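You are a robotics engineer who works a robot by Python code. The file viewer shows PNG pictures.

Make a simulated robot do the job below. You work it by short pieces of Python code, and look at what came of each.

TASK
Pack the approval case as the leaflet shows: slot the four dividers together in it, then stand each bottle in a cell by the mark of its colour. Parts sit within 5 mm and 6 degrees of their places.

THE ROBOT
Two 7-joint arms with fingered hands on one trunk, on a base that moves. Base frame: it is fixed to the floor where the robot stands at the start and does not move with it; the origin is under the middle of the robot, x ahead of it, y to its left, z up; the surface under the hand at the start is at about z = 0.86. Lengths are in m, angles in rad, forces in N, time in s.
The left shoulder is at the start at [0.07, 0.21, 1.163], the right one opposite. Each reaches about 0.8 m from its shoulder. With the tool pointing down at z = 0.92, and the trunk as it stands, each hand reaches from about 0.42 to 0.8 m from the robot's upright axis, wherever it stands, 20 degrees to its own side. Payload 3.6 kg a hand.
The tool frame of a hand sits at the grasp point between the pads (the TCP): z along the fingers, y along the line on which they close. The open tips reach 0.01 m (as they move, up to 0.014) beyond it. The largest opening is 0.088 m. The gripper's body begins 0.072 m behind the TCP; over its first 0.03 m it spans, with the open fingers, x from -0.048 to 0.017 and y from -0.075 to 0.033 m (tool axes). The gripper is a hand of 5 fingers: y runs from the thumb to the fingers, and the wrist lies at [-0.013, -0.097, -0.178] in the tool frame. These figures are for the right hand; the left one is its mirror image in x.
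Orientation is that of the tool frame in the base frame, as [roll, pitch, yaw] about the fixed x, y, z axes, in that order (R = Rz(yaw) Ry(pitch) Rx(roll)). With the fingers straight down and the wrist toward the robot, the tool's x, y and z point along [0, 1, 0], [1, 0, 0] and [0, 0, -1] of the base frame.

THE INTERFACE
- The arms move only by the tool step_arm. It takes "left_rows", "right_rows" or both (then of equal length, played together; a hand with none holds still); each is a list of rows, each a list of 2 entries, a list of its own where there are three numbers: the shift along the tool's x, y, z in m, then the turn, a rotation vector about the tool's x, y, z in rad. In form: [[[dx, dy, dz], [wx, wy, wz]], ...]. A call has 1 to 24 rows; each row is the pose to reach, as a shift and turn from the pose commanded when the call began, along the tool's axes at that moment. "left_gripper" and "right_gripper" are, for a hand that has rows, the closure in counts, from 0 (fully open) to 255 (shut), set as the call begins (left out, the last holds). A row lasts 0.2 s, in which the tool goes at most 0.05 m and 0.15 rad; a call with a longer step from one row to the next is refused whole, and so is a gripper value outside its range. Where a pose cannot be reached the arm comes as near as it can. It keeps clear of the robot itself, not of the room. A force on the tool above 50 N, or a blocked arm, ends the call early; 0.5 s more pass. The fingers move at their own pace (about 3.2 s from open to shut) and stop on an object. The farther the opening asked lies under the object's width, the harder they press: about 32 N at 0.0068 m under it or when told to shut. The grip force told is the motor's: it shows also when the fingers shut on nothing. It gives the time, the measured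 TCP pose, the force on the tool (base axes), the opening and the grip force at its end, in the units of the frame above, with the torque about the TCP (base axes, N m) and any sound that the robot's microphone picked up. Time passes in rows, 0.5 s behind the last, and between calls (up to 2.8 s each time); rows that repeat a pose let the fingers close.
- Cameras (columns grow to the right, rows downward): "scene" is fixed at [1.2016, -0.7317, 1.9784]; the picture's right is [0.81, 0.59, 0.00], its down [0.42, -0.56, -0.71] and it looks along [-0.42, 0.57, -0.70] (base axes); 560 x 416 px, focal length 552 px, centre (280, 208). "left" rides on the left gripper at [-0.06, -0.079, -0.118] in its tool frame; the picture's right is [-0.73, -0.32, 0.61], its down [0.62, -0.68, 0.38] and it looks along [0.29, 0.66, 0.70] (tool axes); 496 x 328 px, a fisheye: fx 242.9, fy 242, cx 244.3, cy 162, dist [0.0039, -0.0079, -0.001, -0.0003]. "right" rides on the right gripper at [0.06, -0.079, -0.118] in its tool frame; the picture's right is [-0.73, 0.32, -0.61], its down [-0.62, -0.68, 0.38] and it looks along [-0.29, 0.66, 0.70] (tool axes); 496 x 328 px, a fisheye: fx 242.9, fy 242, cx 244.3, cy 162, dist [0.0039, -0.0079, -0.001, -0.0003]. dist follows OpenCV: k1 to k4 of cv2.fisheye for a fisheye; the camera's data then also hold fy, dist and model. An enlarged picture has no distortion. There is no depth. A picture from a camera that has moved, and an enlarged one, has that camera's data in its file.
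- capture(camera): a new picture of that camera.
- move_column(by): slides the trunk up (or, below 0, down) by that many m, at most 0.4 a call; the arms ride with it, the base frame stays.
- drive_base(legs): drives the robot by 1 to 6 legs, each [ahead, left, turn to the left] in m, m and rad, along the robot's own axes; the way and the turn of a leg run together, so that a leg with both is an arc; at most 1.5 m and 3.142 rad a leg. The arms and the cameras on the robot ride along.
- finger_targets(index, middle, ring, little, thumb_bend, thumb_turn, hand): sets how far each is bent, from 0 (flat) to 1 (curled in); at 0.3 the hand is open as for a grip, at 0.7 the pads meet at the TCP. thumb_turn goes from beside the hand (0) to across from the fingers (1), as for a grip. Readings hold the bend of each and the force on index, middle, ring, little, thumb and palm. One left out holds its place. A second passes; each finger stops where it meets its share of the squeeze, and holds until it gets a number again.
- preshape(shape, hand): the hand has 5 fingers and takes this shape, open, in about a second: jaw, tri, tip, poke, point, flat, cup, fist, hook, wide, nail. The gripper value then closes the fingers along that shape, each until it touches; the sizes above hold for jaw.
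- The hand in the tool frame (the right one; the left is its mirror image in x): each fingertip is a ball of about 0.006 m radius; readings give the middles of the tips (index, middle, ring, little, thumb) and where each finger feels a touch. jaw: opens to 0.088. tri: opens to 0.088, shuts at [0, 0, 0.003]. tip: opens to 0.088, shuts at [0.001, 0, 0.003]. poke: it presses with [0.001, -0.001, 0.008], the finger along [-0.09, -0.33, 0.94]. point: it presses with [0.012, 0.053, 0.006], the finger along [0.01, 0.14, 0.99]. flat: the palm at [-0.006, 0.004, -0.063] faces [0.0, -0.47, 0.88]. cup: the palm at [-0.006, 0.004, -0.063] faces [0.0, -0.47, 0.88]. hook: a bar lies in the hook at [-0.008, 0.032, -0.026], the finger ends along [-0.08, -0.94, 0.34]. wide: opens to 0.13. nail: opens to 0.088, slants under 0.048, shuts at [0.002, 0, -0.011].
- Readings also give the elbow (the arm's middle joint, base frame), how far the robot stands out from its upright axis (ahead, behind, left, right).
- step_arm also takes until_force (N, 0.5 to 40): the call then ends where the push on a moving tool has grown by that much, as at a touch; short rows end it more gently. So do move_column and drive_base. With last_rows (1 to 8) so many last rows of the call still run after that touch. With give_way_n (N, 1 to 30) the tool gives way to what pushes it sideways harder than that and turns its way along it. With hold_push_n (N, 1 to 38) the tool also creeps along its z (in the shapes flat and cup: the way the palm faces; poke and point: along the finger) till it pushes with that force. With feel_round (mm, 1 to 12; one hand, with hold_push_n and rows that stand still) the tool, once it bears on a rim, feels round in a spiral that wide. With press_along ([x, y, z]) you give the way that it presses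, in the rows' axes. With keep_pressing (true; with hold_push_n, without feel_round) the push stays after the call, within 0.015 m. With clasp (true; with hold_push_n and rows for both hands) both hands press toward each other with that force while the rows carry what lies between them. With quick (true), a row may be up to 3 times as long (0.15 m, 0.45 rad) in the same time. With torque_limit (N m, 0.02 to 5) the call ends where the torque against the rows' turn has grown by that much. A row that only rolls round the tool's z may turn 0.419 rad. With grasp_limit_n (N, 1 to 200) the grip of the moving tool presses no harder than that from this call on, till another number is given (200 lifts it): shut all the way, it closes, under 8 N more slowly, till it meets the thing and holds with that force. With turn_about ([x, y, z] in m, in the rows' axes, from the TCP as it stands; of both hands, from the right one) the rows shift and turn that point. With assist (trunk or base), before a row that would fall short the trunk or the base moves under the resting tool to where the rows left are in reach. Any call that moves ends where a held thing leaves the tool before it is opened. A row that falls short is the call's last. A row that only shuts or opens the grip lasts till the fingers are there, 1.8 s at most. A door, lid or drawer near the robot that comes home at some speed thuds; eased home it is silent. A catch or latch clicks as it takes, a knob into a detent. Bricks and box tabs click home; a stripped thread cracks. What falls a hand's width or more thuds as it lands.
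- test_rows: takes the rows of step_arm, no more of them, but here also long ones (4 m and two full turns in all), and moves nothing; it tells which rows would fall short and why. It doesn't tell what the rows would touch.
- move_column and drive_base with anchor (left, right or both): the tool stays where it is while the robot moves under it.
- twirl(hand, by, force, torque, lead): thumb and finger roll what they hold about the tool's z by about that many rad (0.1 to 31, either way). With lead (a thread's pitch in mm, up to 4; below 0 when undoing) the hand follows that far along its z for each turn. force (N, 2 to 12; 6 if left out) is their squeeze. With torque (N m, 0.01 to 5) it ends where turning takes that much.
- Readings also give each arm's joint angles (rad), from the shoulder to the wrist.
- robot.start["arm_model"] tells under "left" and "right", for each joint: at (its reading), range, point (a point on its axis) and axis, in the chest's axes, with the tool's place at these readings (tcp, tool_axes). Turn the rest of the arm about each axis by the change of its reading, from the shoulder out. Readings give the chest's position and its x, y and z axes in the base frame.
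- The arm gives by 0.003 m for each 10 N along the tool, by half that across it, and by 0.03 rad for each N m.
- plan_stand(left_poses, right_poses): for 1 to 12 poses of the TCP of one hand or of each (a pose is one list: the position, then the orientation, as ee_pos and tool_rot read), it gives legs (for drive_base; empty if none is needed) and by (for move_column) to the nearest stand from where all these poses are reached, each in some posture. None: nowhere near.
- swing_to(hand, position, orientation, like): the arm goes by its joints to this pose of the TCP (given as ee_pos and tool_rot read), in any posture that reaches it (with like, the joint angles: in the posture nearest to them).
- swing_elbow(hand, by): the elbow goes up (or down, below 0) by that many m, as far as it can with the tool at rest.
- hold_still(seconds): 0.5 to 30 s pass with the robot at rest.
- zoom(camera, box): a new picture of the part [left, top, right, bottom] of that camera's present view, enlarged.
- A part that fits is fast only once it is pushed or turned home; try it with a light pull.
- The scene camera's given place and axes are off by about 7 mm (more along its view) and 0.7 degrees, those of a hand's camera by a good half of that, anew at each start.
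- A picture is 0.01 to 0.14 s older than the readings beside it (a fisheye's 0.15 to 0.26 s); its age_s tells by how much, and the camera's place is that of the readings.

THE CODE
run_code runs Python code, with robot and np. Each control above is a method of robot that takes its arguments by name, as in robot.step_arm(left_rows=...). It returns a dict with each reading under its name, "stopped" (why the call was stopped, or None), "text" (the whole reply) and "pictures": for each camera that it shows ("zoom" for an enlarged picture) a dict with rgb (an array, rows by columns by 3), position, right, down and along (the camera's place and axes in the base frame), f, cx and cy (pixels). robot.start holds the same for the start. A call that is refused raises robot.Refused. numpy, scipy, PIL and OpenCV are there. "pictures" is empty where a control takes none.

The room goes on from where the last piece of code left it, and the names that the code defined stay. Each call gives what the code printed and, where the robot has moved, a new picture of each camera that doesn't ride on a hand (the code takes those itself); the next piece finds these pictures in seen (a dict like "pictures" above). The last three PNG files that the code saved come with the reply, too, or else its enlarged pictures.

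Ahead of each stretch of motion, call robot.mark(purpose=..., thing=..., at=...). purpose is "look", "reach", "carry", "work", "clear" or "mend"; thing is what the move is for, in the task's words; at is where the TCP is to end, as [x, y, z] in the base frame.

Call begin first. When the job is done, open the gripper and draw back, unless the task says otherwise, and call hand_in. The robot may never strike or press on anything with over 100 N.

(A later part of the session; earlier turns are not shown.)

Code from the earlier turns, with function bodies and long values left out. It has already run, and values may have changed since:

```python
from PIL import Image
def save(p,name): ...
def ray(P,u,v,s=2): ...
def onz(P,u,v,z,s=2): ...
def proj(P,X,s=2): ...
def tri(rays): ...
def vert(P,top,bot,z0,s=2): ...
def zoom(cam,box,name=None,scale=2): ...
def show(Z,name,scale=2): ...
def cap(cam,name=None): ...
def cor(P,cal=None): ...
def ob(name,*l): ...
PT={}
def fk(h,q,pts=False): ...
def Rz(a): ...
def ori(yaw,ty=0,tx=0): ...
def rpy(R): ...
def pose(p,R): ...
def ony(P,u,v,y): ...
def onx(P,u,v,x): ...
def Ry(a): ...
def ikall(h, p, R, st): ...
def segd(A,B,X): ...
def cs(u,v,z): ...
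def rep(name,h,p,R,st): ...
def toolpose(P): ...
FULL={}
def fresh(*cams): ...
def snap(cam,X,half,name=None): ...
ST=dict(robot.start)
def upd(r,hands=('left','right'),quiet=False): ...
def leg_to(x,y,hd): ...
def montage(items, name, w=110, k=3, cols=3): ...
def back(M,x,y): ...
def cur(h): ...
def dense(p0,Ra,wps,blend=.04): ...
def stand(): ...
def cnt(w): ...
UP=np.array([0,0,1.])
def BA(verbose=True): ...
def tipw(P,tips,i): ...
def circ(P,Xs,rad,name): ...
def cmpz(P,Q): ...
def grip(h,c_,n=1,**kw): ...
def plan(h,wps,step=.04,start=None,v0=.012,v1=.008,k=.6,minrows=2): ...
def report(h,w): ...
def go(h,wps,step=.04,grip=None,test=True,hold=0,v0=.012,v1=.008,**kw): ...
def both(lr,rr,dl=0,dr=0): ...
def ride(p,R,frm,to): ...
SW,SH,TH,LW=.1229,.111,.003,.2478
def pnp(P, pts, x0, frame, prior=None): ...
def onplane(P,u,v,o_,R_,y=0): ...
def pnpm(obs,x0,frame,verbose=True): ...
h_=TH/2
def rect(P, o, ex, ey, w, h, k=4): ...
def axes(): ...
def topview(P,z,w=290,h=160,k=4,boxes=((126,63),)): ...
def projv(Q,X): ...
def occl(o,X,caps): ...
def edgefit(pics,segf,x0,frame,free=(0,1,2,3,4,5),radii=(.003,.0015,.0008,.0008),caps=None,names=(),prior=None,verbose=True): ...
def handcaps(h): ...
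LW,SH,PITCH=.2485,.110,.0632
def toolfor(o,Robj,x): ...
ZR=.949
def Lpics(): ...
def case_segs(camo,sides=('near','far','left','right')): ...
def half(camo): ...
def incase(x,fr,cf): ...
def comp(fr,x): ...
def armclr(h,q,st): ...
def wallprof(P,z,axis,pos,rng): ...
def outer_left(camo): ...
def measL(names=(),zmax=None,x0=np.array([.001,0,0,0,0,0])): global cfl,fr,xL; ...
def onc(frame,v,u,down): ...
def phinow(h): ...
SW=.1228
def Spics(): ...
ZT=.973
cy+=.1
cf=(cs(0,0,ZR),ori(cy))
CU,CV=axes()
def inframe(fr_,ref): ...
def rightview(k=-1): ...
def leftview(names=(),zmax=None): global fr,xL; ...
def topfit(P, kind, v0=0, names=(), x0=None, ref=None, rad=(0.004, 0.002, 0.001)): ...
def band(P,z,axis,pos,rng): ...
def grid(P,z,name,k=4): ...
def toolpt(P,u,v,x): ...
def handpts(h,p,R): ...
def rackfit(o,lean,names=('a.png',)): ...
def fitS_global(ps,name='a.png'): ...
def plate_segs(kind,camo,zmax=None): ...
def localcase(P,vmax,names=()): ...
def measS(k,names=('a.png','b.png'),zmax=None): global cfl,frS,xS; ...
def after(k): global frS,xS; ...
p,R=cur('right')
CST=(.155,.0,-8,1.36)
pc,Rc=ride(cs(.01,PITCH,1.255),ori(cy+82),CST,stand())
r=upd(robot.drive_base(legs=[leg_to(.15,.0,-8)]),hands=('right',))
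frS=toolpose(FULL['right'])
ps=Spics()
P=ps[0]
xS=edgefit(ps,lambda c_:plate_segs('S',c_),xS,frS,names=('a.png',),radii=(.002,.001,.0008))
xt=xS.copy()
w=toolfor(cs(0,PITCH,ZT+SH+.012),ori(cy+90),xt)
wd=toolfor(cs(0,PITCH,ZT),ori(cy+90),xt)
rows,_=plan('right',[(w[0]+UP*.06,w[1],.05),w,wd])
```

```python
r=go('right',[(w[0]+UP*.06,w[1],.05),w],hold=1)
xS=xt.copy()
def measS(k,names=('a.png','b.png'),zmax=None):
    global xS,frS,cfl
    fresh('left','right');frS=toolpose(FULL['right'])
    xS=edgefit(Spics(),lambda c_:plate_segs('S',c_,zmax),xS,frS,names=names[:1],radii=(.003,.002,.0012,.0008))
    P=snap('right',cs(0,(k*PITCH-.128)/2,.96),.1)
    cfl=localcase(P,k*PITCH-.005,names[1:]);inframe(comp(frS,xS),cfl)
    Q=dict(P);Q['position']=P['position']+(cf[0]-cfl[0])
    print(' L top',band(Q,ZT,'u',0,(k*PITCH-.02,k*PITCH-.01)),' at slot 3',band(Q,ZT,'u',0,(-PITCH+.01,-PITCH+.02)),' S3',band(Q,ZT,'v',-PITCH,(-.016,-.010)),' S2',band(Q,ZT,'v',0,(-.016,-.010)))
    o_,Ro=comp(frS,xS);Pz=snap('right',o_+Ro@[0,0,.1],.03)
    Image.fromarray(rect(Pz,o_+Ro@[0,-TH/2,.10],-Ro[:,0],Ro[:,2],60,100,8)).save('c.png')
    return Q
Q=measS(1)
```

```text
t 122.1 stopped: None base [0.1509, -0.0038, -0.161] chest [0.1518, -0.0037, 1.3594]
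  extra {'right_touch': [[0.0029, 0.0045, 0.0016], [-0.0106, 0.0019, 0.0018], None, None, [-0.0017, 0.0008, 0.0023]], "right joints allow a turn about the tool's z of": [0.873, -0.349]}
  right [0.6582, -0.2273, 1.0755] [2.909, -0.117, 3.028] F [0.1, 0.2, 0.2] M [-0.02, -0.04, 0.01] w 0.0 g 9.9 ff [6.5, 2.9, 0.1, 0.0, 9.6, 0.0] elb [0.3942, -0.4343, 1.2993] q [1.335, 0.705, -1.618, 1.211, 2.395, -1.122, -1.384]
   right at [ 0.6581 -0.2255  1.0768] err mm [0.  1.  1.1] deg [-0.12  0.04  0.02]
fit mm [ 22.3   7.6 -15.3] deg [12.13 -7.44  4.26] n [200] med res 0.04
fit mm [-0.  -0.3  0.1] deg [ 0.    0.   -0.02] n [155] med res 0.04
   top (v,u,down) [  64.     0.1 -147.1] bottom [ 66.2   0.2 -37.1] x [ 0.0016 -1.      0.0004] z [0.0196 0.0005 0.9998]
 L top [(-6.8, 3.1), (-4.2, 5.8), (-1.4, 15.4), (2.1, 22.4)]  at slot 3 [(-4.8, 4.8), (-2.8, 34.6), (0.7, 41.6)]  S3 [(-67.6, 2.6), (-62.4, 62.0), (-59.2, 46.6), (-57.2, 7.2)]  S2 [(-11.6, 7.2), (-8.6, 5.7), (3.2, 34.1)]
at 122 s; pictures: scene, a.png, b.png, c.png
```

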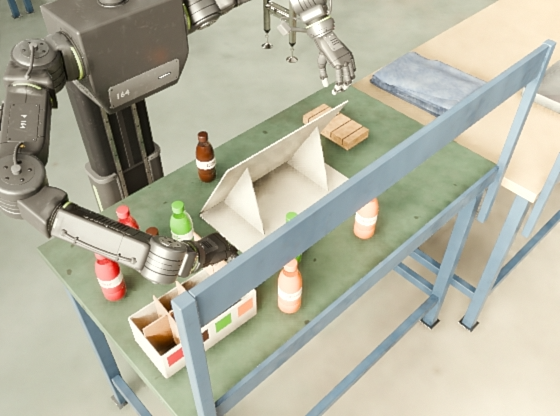

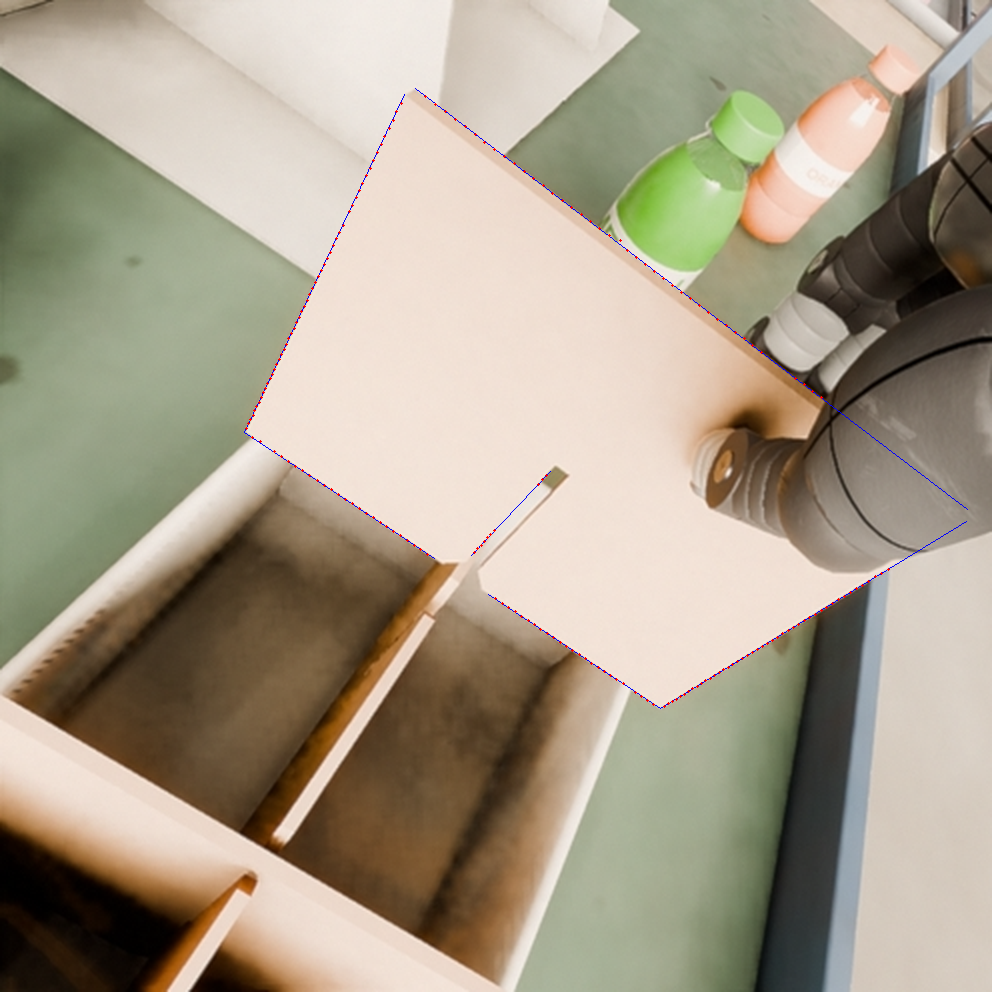

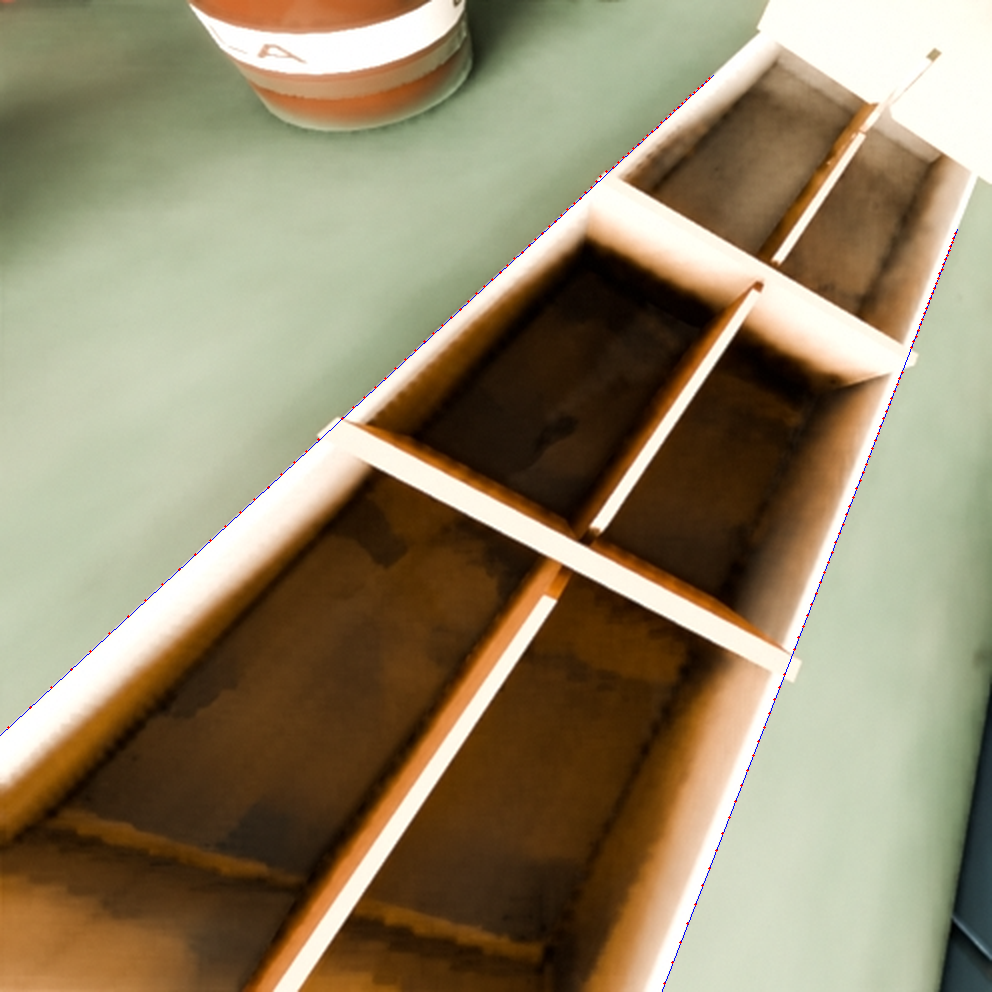

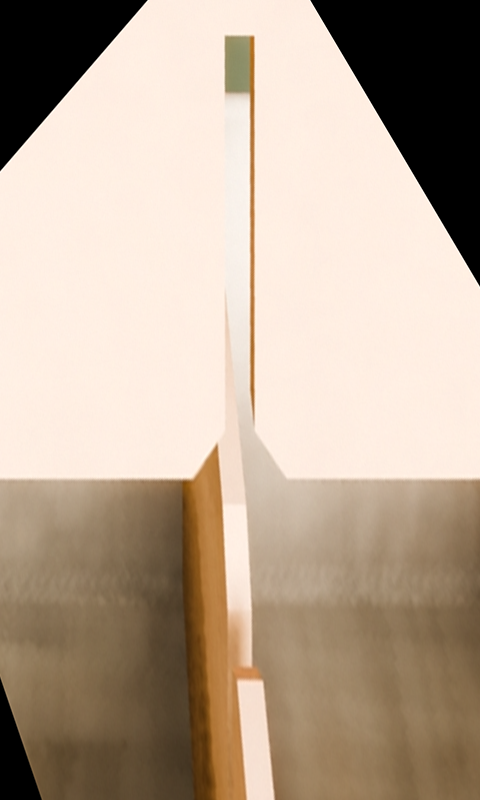

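```python
robot.mark(purpose='work',thing='short divider',at=[float(x) for x in wd[0]])
Rs=Rz(np.radians(90))@cfl[1]
wa=toolfor(onc(cfl,.0648,-.0002,-SH-.030),Rs,xS);wb=toolfor(onc(cfl,.0648,-.0002,-SH-.006),Rs,xS)
r=go('right',[(*wa,.002),wb],step=.005,until_force=4)
Q=measS(1)
```

```text
t 124.4 stopped: None base [0.1509, -0.0038, -0.161] chest [0.1518, -0.0036, 1.3595]
  extra {'right_touch': [[0.0028, 0.0045, 0.0015], [-0.0114, 0.0033, 0.0018], None, None, [-0.0021, 0.0015, 0.0025]], "right joints allow a turn about the tool's z of": [0.873, -0.349]}
  right [0.6593, -0.2267, 1.0426] [2.924, -0.119, 3.026] F [0.3, 0.7, 0.5] M [-0.01, -0.01, -0.01] w 0.0 g 9.5 ff [6.4, 3.0, 0.0, 0.0, 9.5, 0.0] elb [0.4008, -0.4258, 1.2874] q [1.299, 0.668, -1.653, 1.154, 2.407, -1.096, -1.44]
   right at [ 0.6586 -0.2245  1.0444] err mm [ 0.8  0.5 -1.3] deg [ 0.21 -0.09 -0.08]
fit mm [ 22.3   7.6 -15.4] deg [12.1  -7.45  4.25] n [207] med res 0.0
fit mm [-0.  -0.1 -1.6] deg [ 0.    0.   -0.04] n [144] med res 0.01
   top (v,u,down) [  65.4    0.3 -113.1] bottom [65.9  0.4 -3.1] x [ 0.0017 -1.      0.0009] z [0.0044 0.0009 1.    ]
 L top [(-7.5, 3.0), (-4.5, 6.1), (-1.6, 15.3), (1.8, 17.7)]  at slot 3 [(-5.3, 4.2), (-2.8, 33.3), (0.6, 40.1)]  S3 [(-62.6, 58.6), (-59.4, 43.3), (-58.2, 6.4), (-56.1, 4.9)]  S2 [(-11.1, 4.8), (-9.6, 4.9), (3.1, 31.6)]
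at 124 s; pictures: scene, a.png, b.png, c.png
```

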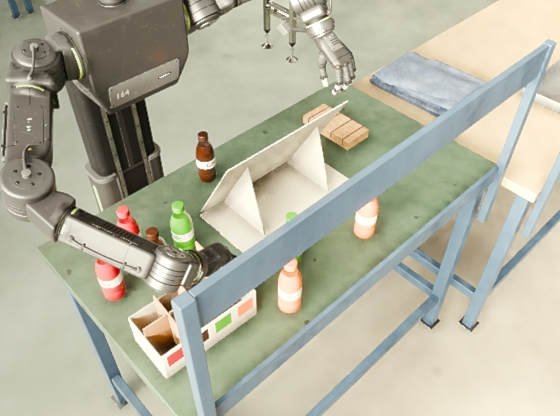

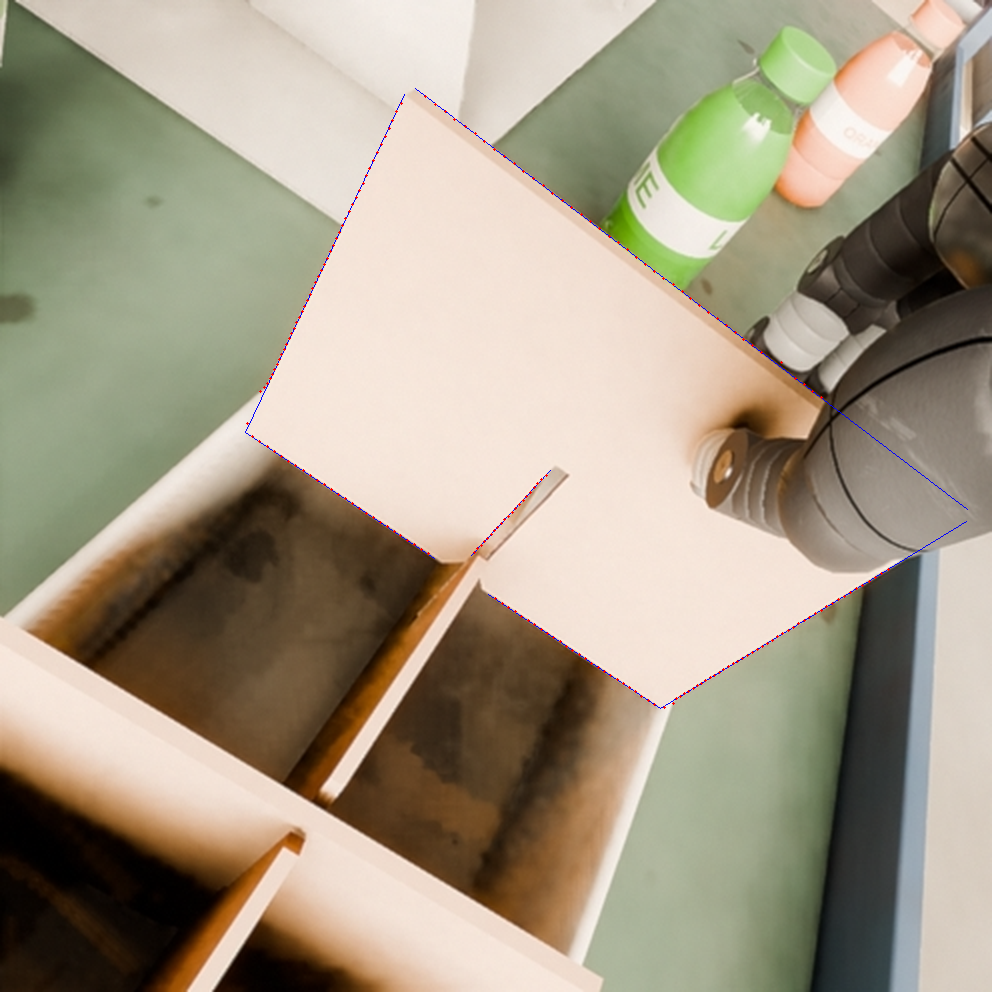

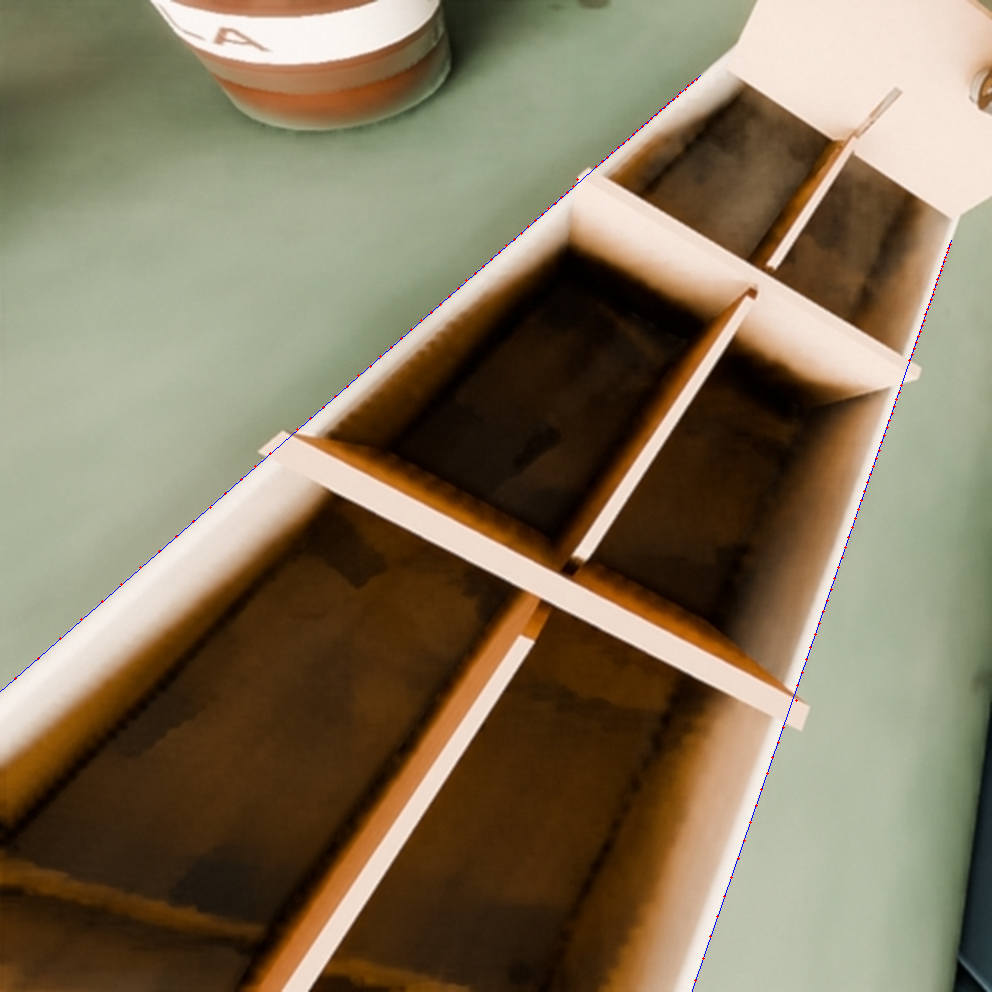

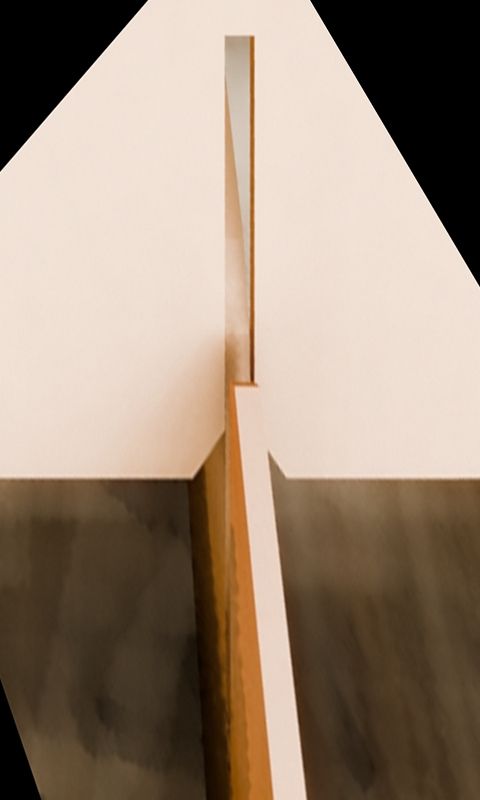

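```python
p,R=cur('right');d=-CU*.0005-CV*.0008;x_old=xS.copy()
r=go('right',[(p+d-UP*.0007,R,.0003),(p+d-UP*.010,R)],step=.004,v0=.001,until_force=4)
Q=measS(1)
if abs(xS[4]-x_old[4])<np.radians(.8):
    o_,Ro=comp(frS,xS);t=cfl[1].T@(o_-cfl[0]);p,R=frS;d=CV*(.0648-t[0])*.8+CU*(0-t[1])
    r=go('right',[(p+d-UP*.012,R,.004),(p+d-UP*(-.024-t[2]+.003),R)],step=.005,v1=.001,until_force=3.5)
    after(1)
```

```text
t 125.8 stopped: None base [0.1509, -0.0038, -0.161] chest [0.1518, -0.0036, 1.3595]
  extra {'right_touch': [[0.0026, 0.0042, 0.0021], [-0.0109, 0.0028, 0.0019], None, None, [-0.002, 0.0005, 0.0016]], "right joints allow a turn about the tool's z of": [0.873, -0.349]}
  right [0.6564, -0.2263, 1.0339] [2.924, -0.119, 3.026] F [0.2, 0.3, -0.6] M [0.0, 0.01, 0.01] w 0.0 g 10.3 ff [6.5, 3.1, 0.0, 0.1, 9.6, 0.1] elb [0.3994, -0.423, 1.283] q [1.276, 0.667, -1.648, 1.145, 2.402, -1.089, -1.457]
   right at [ 0.6572 -0.2267  1.0338] err mm [-0.8 -1.5 -0.6] deg [-0.08 -0.04 -0.12]
fit mm [ 22.5   7.6 -15.2] deg [12.05 -7.96  4.27] n [202] med res 0.01
fit mm [-0.   1.3 -1.1] deg [0.   0.   0.09] n [142] med res 0.0
   top (v,u,down) [  63.1   -2.3 -102.7] bottom [63.5 -1.2  7.3] x [ 0.0029 -0.9999  0.0106] z [0.0043 0.0106 0.9999]
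 L top [(-4.7, 5.2), (-2.8, 15.4)]  at slot 3 [(-6.7, 4.3), (-3.9, 30.3), (-0.6, 38.2)]  S3 [(-64.2, 54.7), (-61.0, 41.7), (-59.7, 6.7), (-58.0, 5.1)]  S2 [(-11.3, 4.6), (1.4, 30.6)]
t 130.1 stopped: stopped in row 18 (right hand): the force on the tool changed by as much as was asked; the commanded pose now lies on the row's line, as far along as the tool got base [0.1509, -0.0038, -0.161] chest [0.1534, -0.0032, 1.3598]
  extra {'right_touch': [[0.0025, 0.004, 0.0021], [-0.0116, 0.0032, 0.0019], None, None, [-0.0018, 0.0011, 0.0024]], "right joints allow a turn about the tool's z of": [1.047, -0.175], 'stopped in row 18 (right hand)': "the force on the tool changed by as much as was asked; the commanded pose now lies on the row's line, as far along as the tool got"}
  right [0.6589, -0.225, 0.9545] [2.924, -0.119, 3.026] F [0.1, -1.9, 1.7] M [0.02, -0.02, 0.03] w 0.0 g 10.2 ff [6.5, 3.2, 0.0, 0.1, 10.8, 0.0] elb [0.4103, -0.3899, 1.2349] q [1.124, 0.52, -1.621, 0.864, 2.419, -1.11, -1.646]
   right at [ 0.6594 -0.225   0.9562] err mm [-0.4  0.8  4. ] deg [0.02 0.09 0.05]
[(65.2, 3.3), (68.3, 6.9)] [(66.2, 3.3), (69.5, 24.6)] [(66.9, 3.2), (70.1, 15.4), (71.3, 11.0)]
at 130 s; pictures: scene, c.png, a.png, b.png
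```

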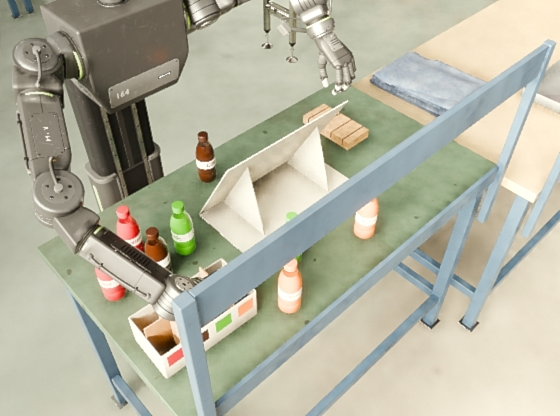

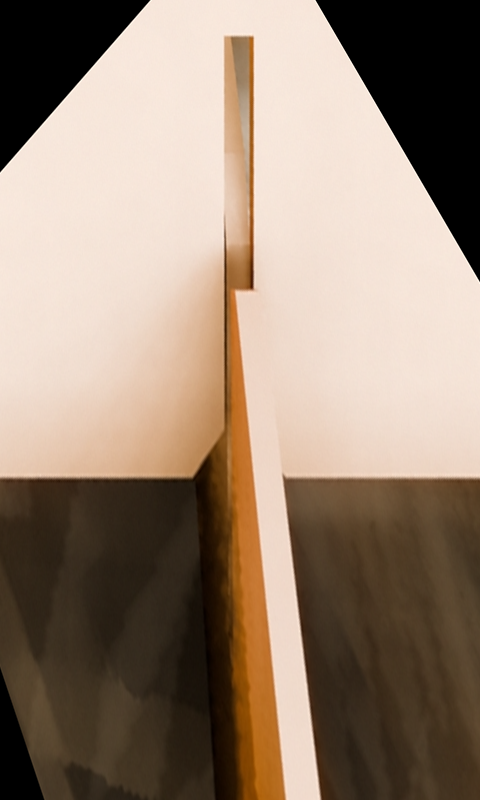

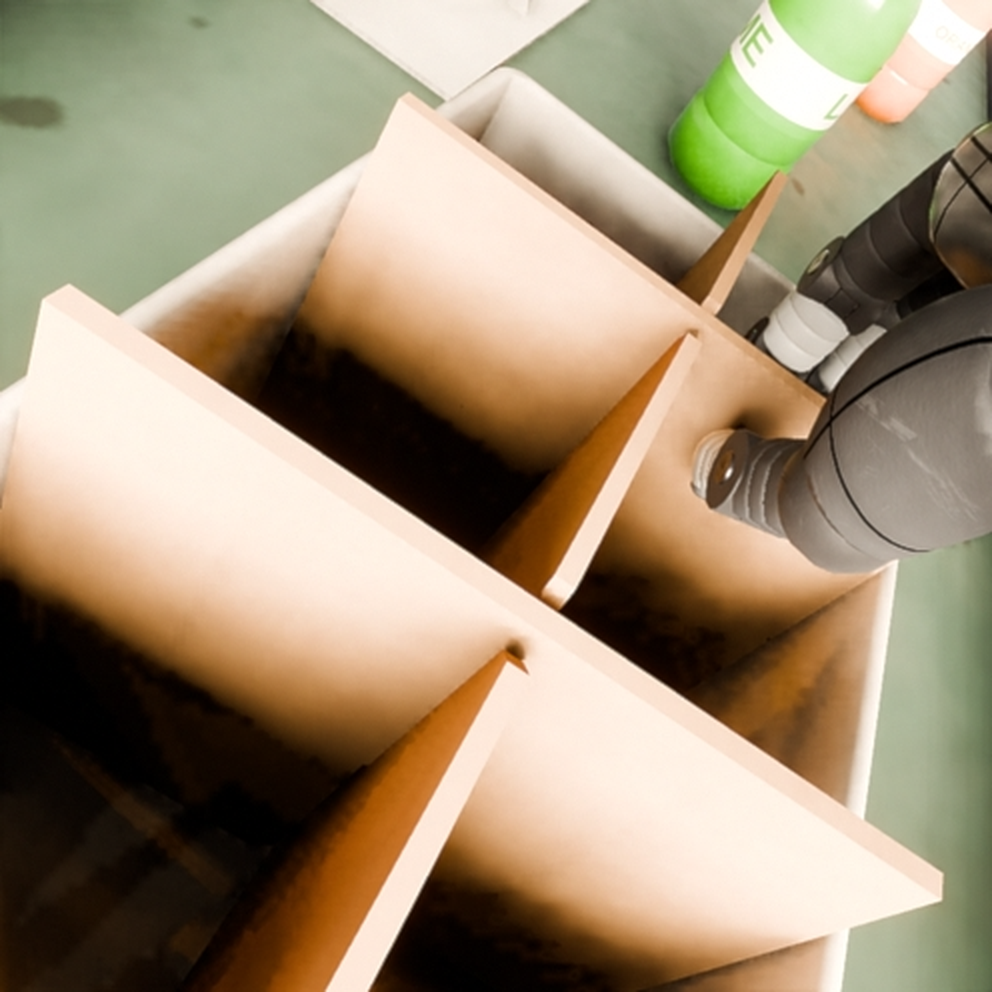

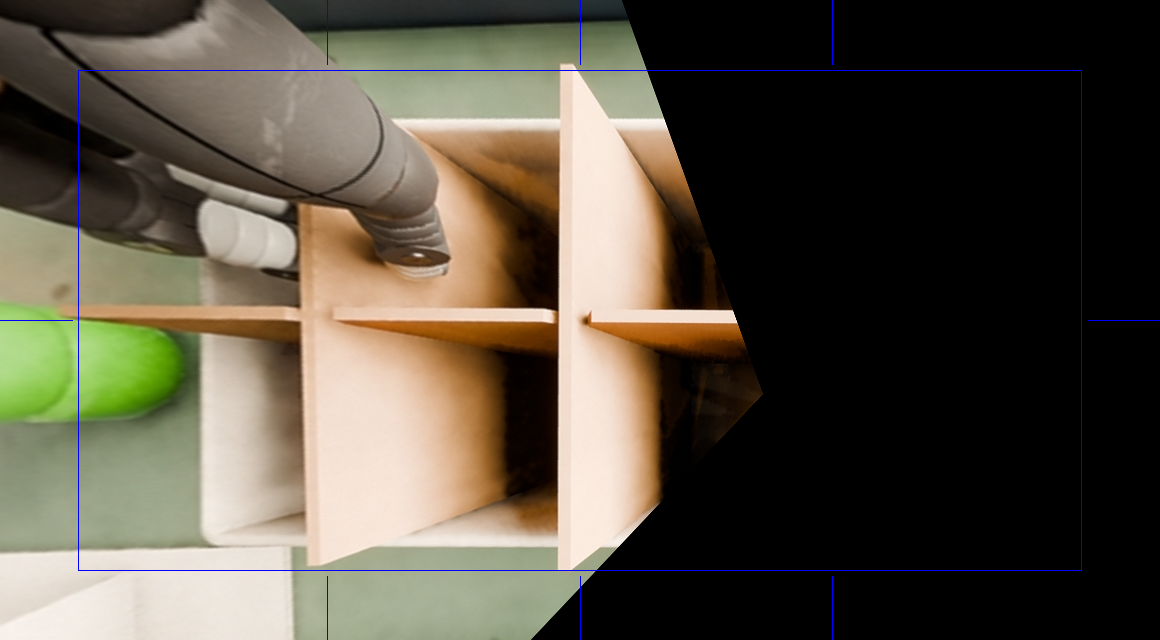

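```python
p,R=cur('right')
robot.mark(purpose='clear',thing='short divider',at=[float(x) for x in p+UP*.12])
r=upd(robot.finger_targets(index=.711,middle=.711,thumb_bend=.696,hand='right'),hands=('right',));print(r['right_fingertips'],r['right_bend'])
after(1)
fresh('scene')
def sideview(P,top,k=5):
    Q=cor(P);c_=top-UP*.083;n=c_-Q['position'];n[2]=0;n/=np.linalg.norm(n);ex=np.cross(n,UP);return rect(P,c_,ex,-UP,80,240,k)
Pg=snap('right',PT['G2']-UP*.08,.1);Pc=snap('scene',PT['C2']-UP*.08,.09);Pr=snap('scene',PT['O1']-UP*.08,.09)
Image.fromarray(np.concatenate([sideview(Pg,PT['G2']),sideview(Pc,PT['C2']),sideview(Pr,PT['O1'])],1)).save('c.png')
print(cor(Pg)['position']-PT['G2'])
```

```text
t 131.5 stopped: None base [0.1509, -0.0038, -0.161] chest [0.1535, -0.0028, 1.3599]
  extra {'left_mean force': [-0.02, -0.06, 0.01], 'right_mean force': [0.06, -0.22, 0.55], 'right_touch': [None, None, None, None, [-0.0022, -0.0039, 0.0044]]}
  right [0.6589, -0.2251, 0.9543] [2.923, -0.12, 3.024] F [0.6, -0.6, 0.0] M [0.01, 0.02, 0.0] w 0.0024 g 0.1 ff [0.1, 0.3, 0.0, 0.0, 0.4, 0.1] elb [0.4103, -0.3899, 1.2349] q [1.122, 0.52, -1.621, 0.864, 2.419, -1.11, -1.646]
[[0.0048, 0.0057, 0.0022], [-0.0096, 0.0049, 0.0018], [-0.0226, 0.0181, 0.0016], [-0.0357, 0.0194, -0.011], [-0.0026, -0.0101, 0.0021]] [0.71, 0.71, 0.59, 0.6, 0.67, 1.0]
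[(58.0, 3.6), (61.4, 7.5)] [(60.2, 3.0), (63.5, 25.7)] [(61.7, 3.1), (65.0, 21.1), (66.4, 7.6), (70.3, 12.8)]
[-0.0846 -0.3428  0.04  ]
at 132 s; pictures: scene, a.png, b.png, c.png
```

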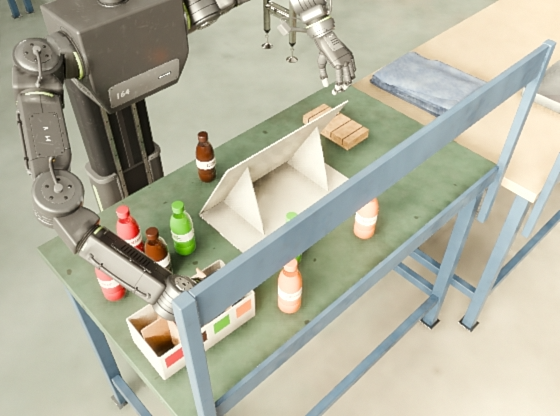

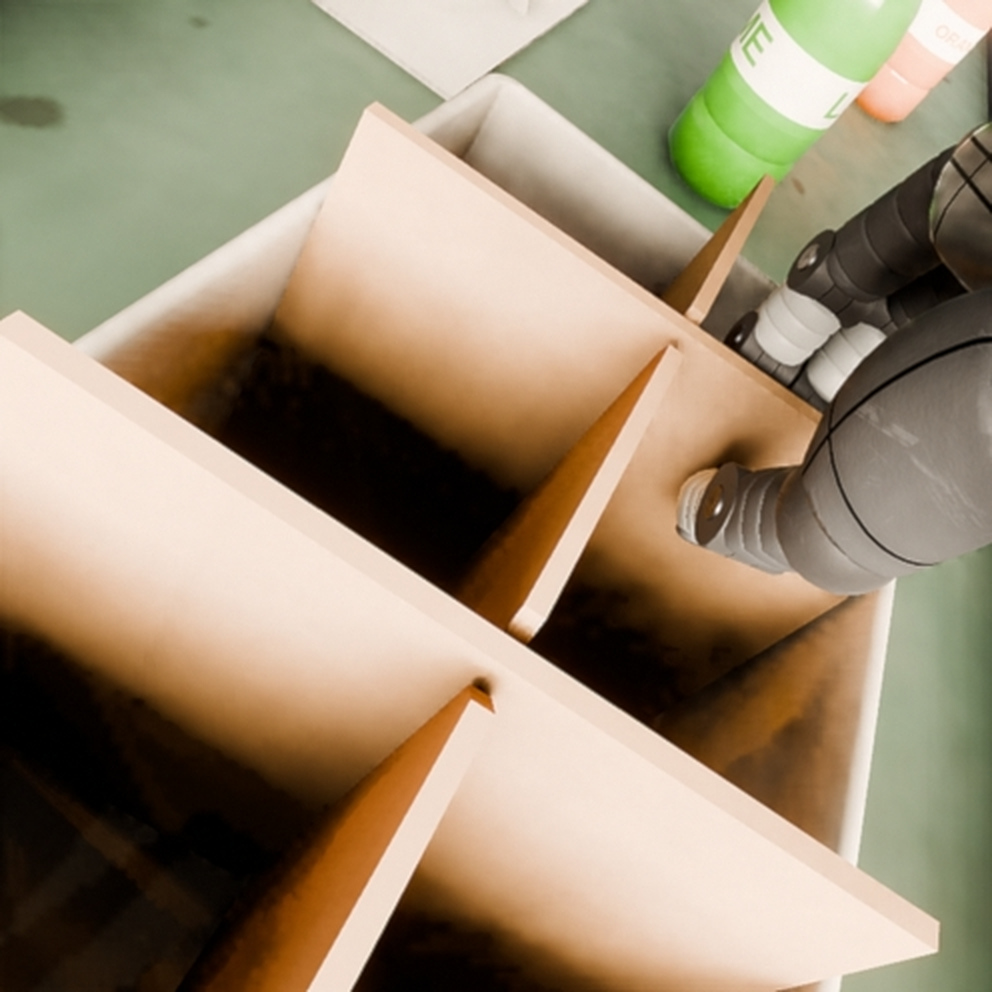

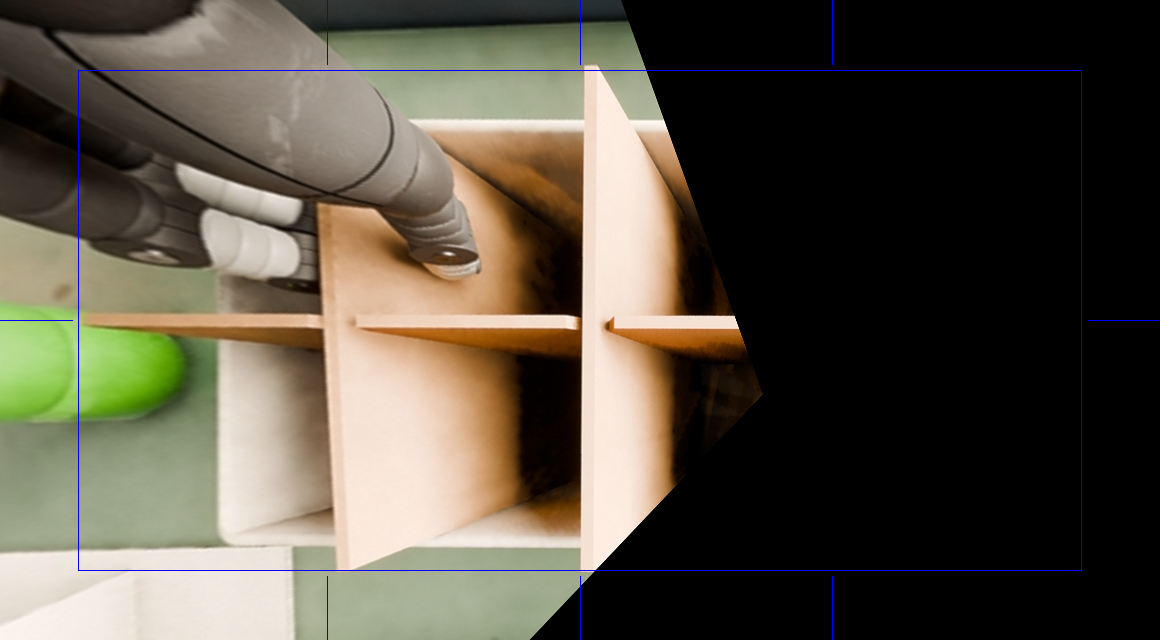

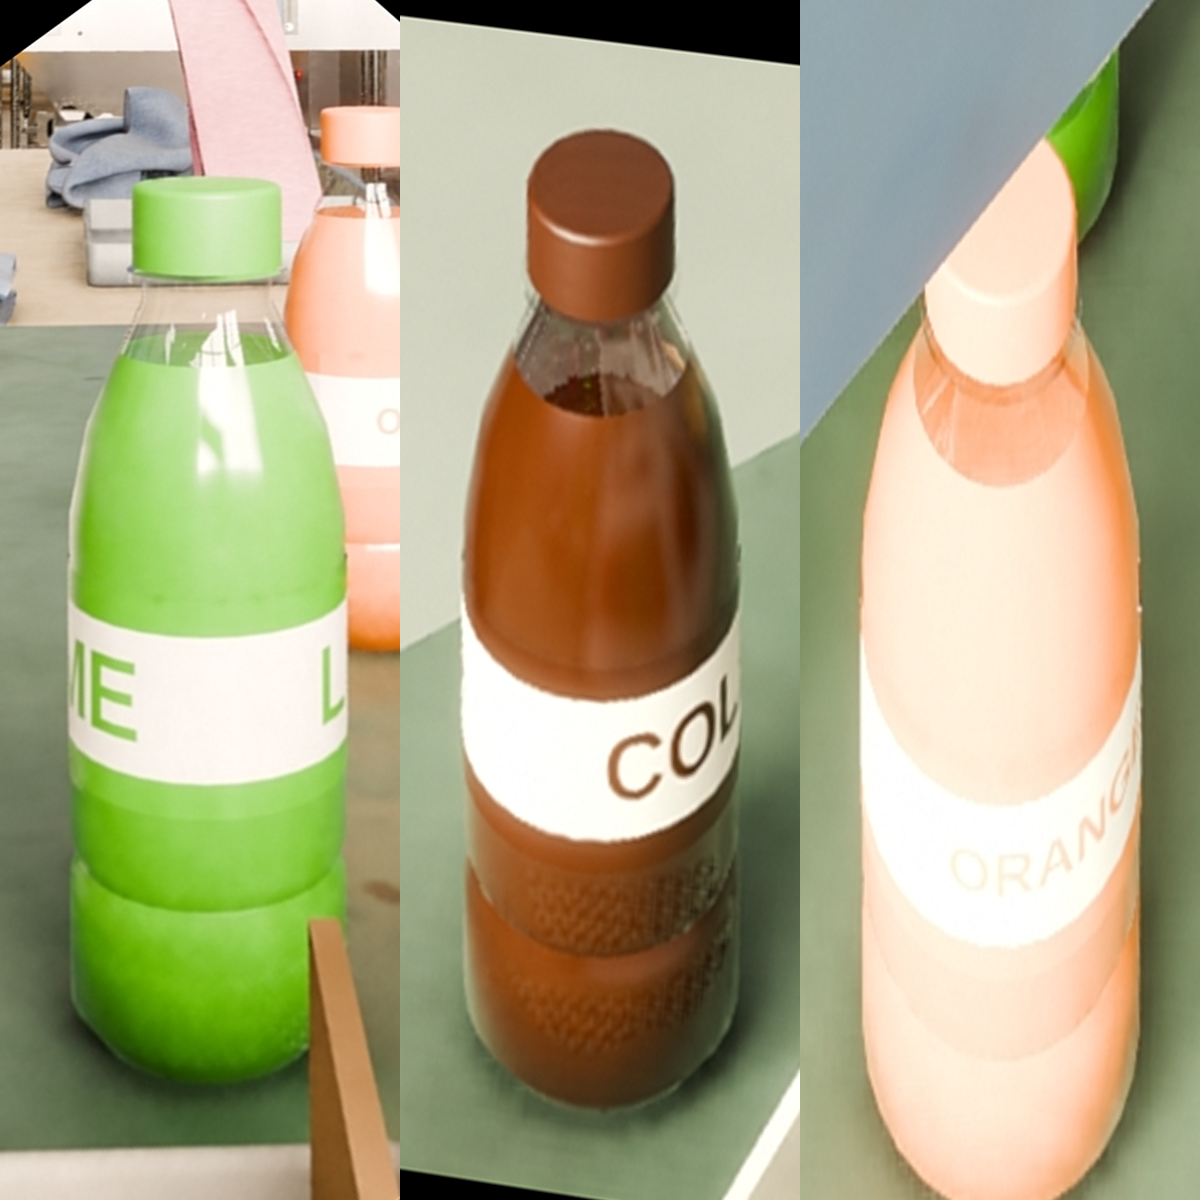

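```python
CC=cs(-.0005,-.0055,0)[:2];cf=(cs(0,0,ZR),ori(cy))
p,R=cur('right');piv=cs(0,PITCH+.003,p[2]);Q=Rz(np.radians(-2.2))
robot.mark(purpose='work',thing='short divider',at=[float(x) for x in p])
r=go('right',[(piv+Q@(p-piv),Q@R)],step=.006)
after(1)
```

```text
t 132.8 stopped: None base [0.1509, -0.0038, -0.161] chest [0.1534, -0.0029, 1.3599]
  extra {'right_touch': [[0.0043, -0.0011, 0.0003], [-0.0079, -0.0019, 0.0002], None, None, [-0.0023, -0.0066, 0.0017]], "right joints allow a turn about the tool's z of": [1.047, -0.349]}
  right [0.6605, -0.2256, 0.9536] [2.925, -0.122, 2.988] F [-0.2, -0.1, -0.1] M [-0.02, 0.05, -0.01] w 0.0 g 3.4 ff [1.5, 1.3, 0.0, 0.0, 2.9, 0.0] elb [0.4101, -0.3928, 1.2376] q [1.119, 0.538, -1.618, 0.892, 2.417, -1.075, -1.616]
   right at [ 0.66   -0.226   0.9543] err mm [ 0.8 -0.  -1.7] deg [0.02 0.04 0.13]
[(61.0, 3.2), (64.2, 6.8)] [(62.9, 2.6), (66.2, 26.9), (67.6, 3.2)] [(64.2, 2.8), (67.6, 21.0), (69.0, 18.1)]
at 133 s; pictures: scene, a.png, b.png
```

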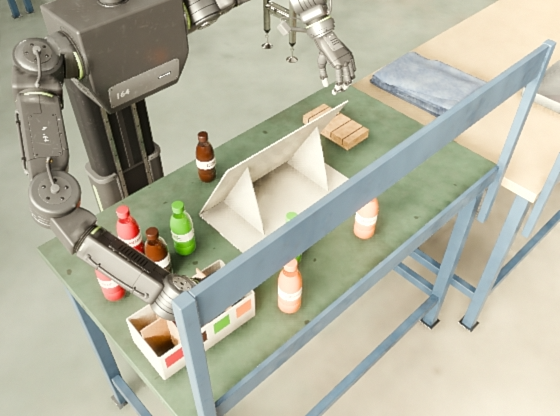

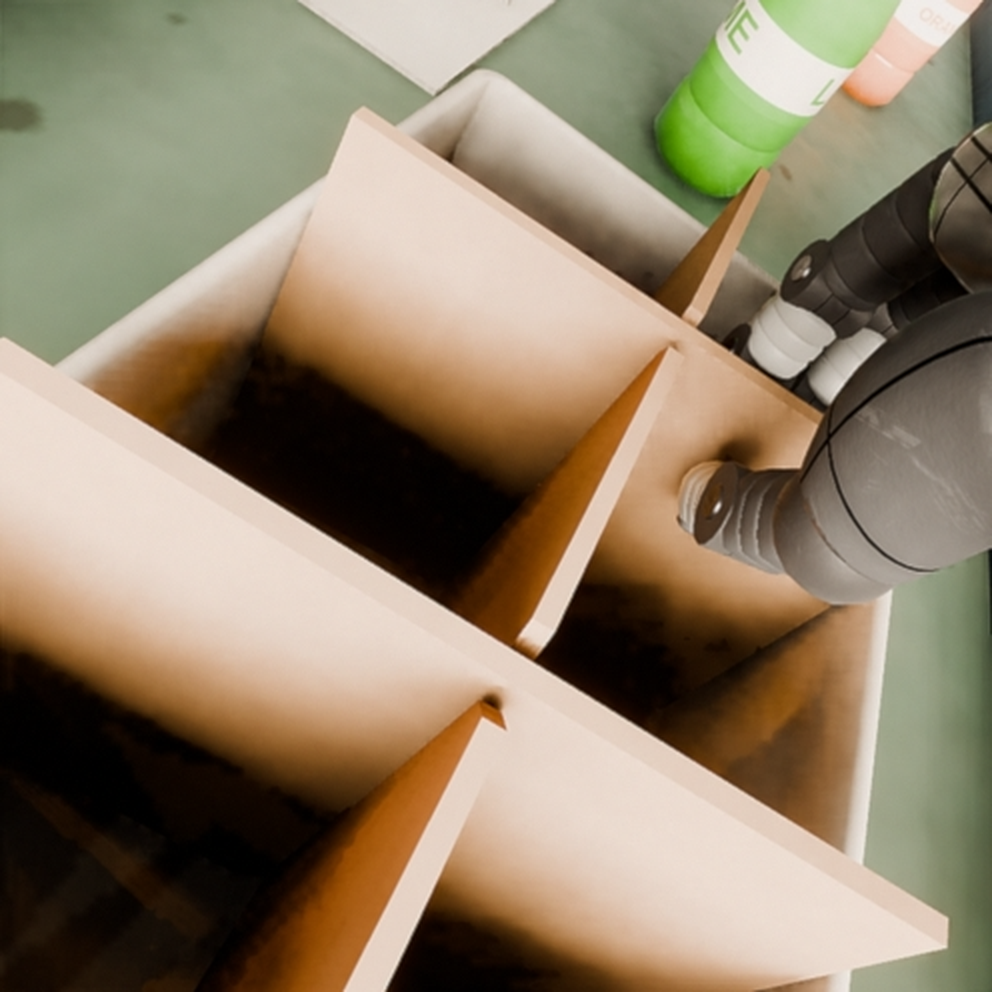

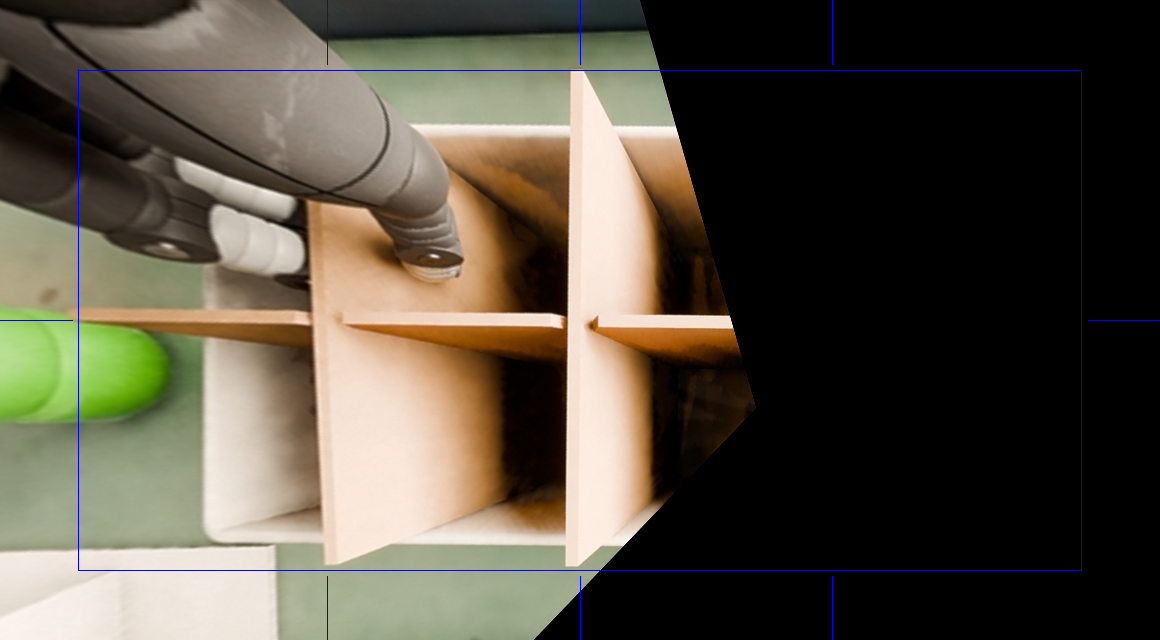

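```python
r=upd(robot.finger_targets(thumb_bend=.58,hand='right'),hands=('right',));print(r['right_fingertips'],r['right_bend'])
after(1)
```

```text
t 133.6 stopped: None base [0.1509, -0.0038, -0.161] chest [0.1535, -0.0029, 1.3599]
  extra {'left_mean force': [0.23, 0.05, -0.25], 'right_mean force': [0.17, -0.2, 0.01]}
  right [0.6607, -0.2254, 0.9536] [2.925, -0.122, 2.988] F [0.0, -0.6, -0.6] M [-0.02, 0.02, 0.0] w 0.012 g 0.0 ff [0.1, 0.0, 0.0, 0.0, 0.0, 0.0] elb [0.4101, -0.3928, 1.2376] q [1.119, 0.538, -1.618, 0.89, 2.417, -1.075, -1.616]
[[0.005, 0.004, 0.0026], [-0.0091, 0.0039, 0.0014], [-0.0226, 0.0181, 0.0016], [-0.0357, 0.0194, -0.011], [-0.0028, -0.0219, 0.002]] [0.71, 0.71, 0.59, 0.6, 0.59, 1.0]
[(62.2, 3.0), (65.4, 6.0)] [(62.7, 2.7), (66.0, 25.2), (67.3, 3.0)] [(63.2, 4.5), (66.4, 18.9), (67.6, 4.3), (69.8, 14.4)]
at 134 s; pictures: scene, a.png, b.png
```

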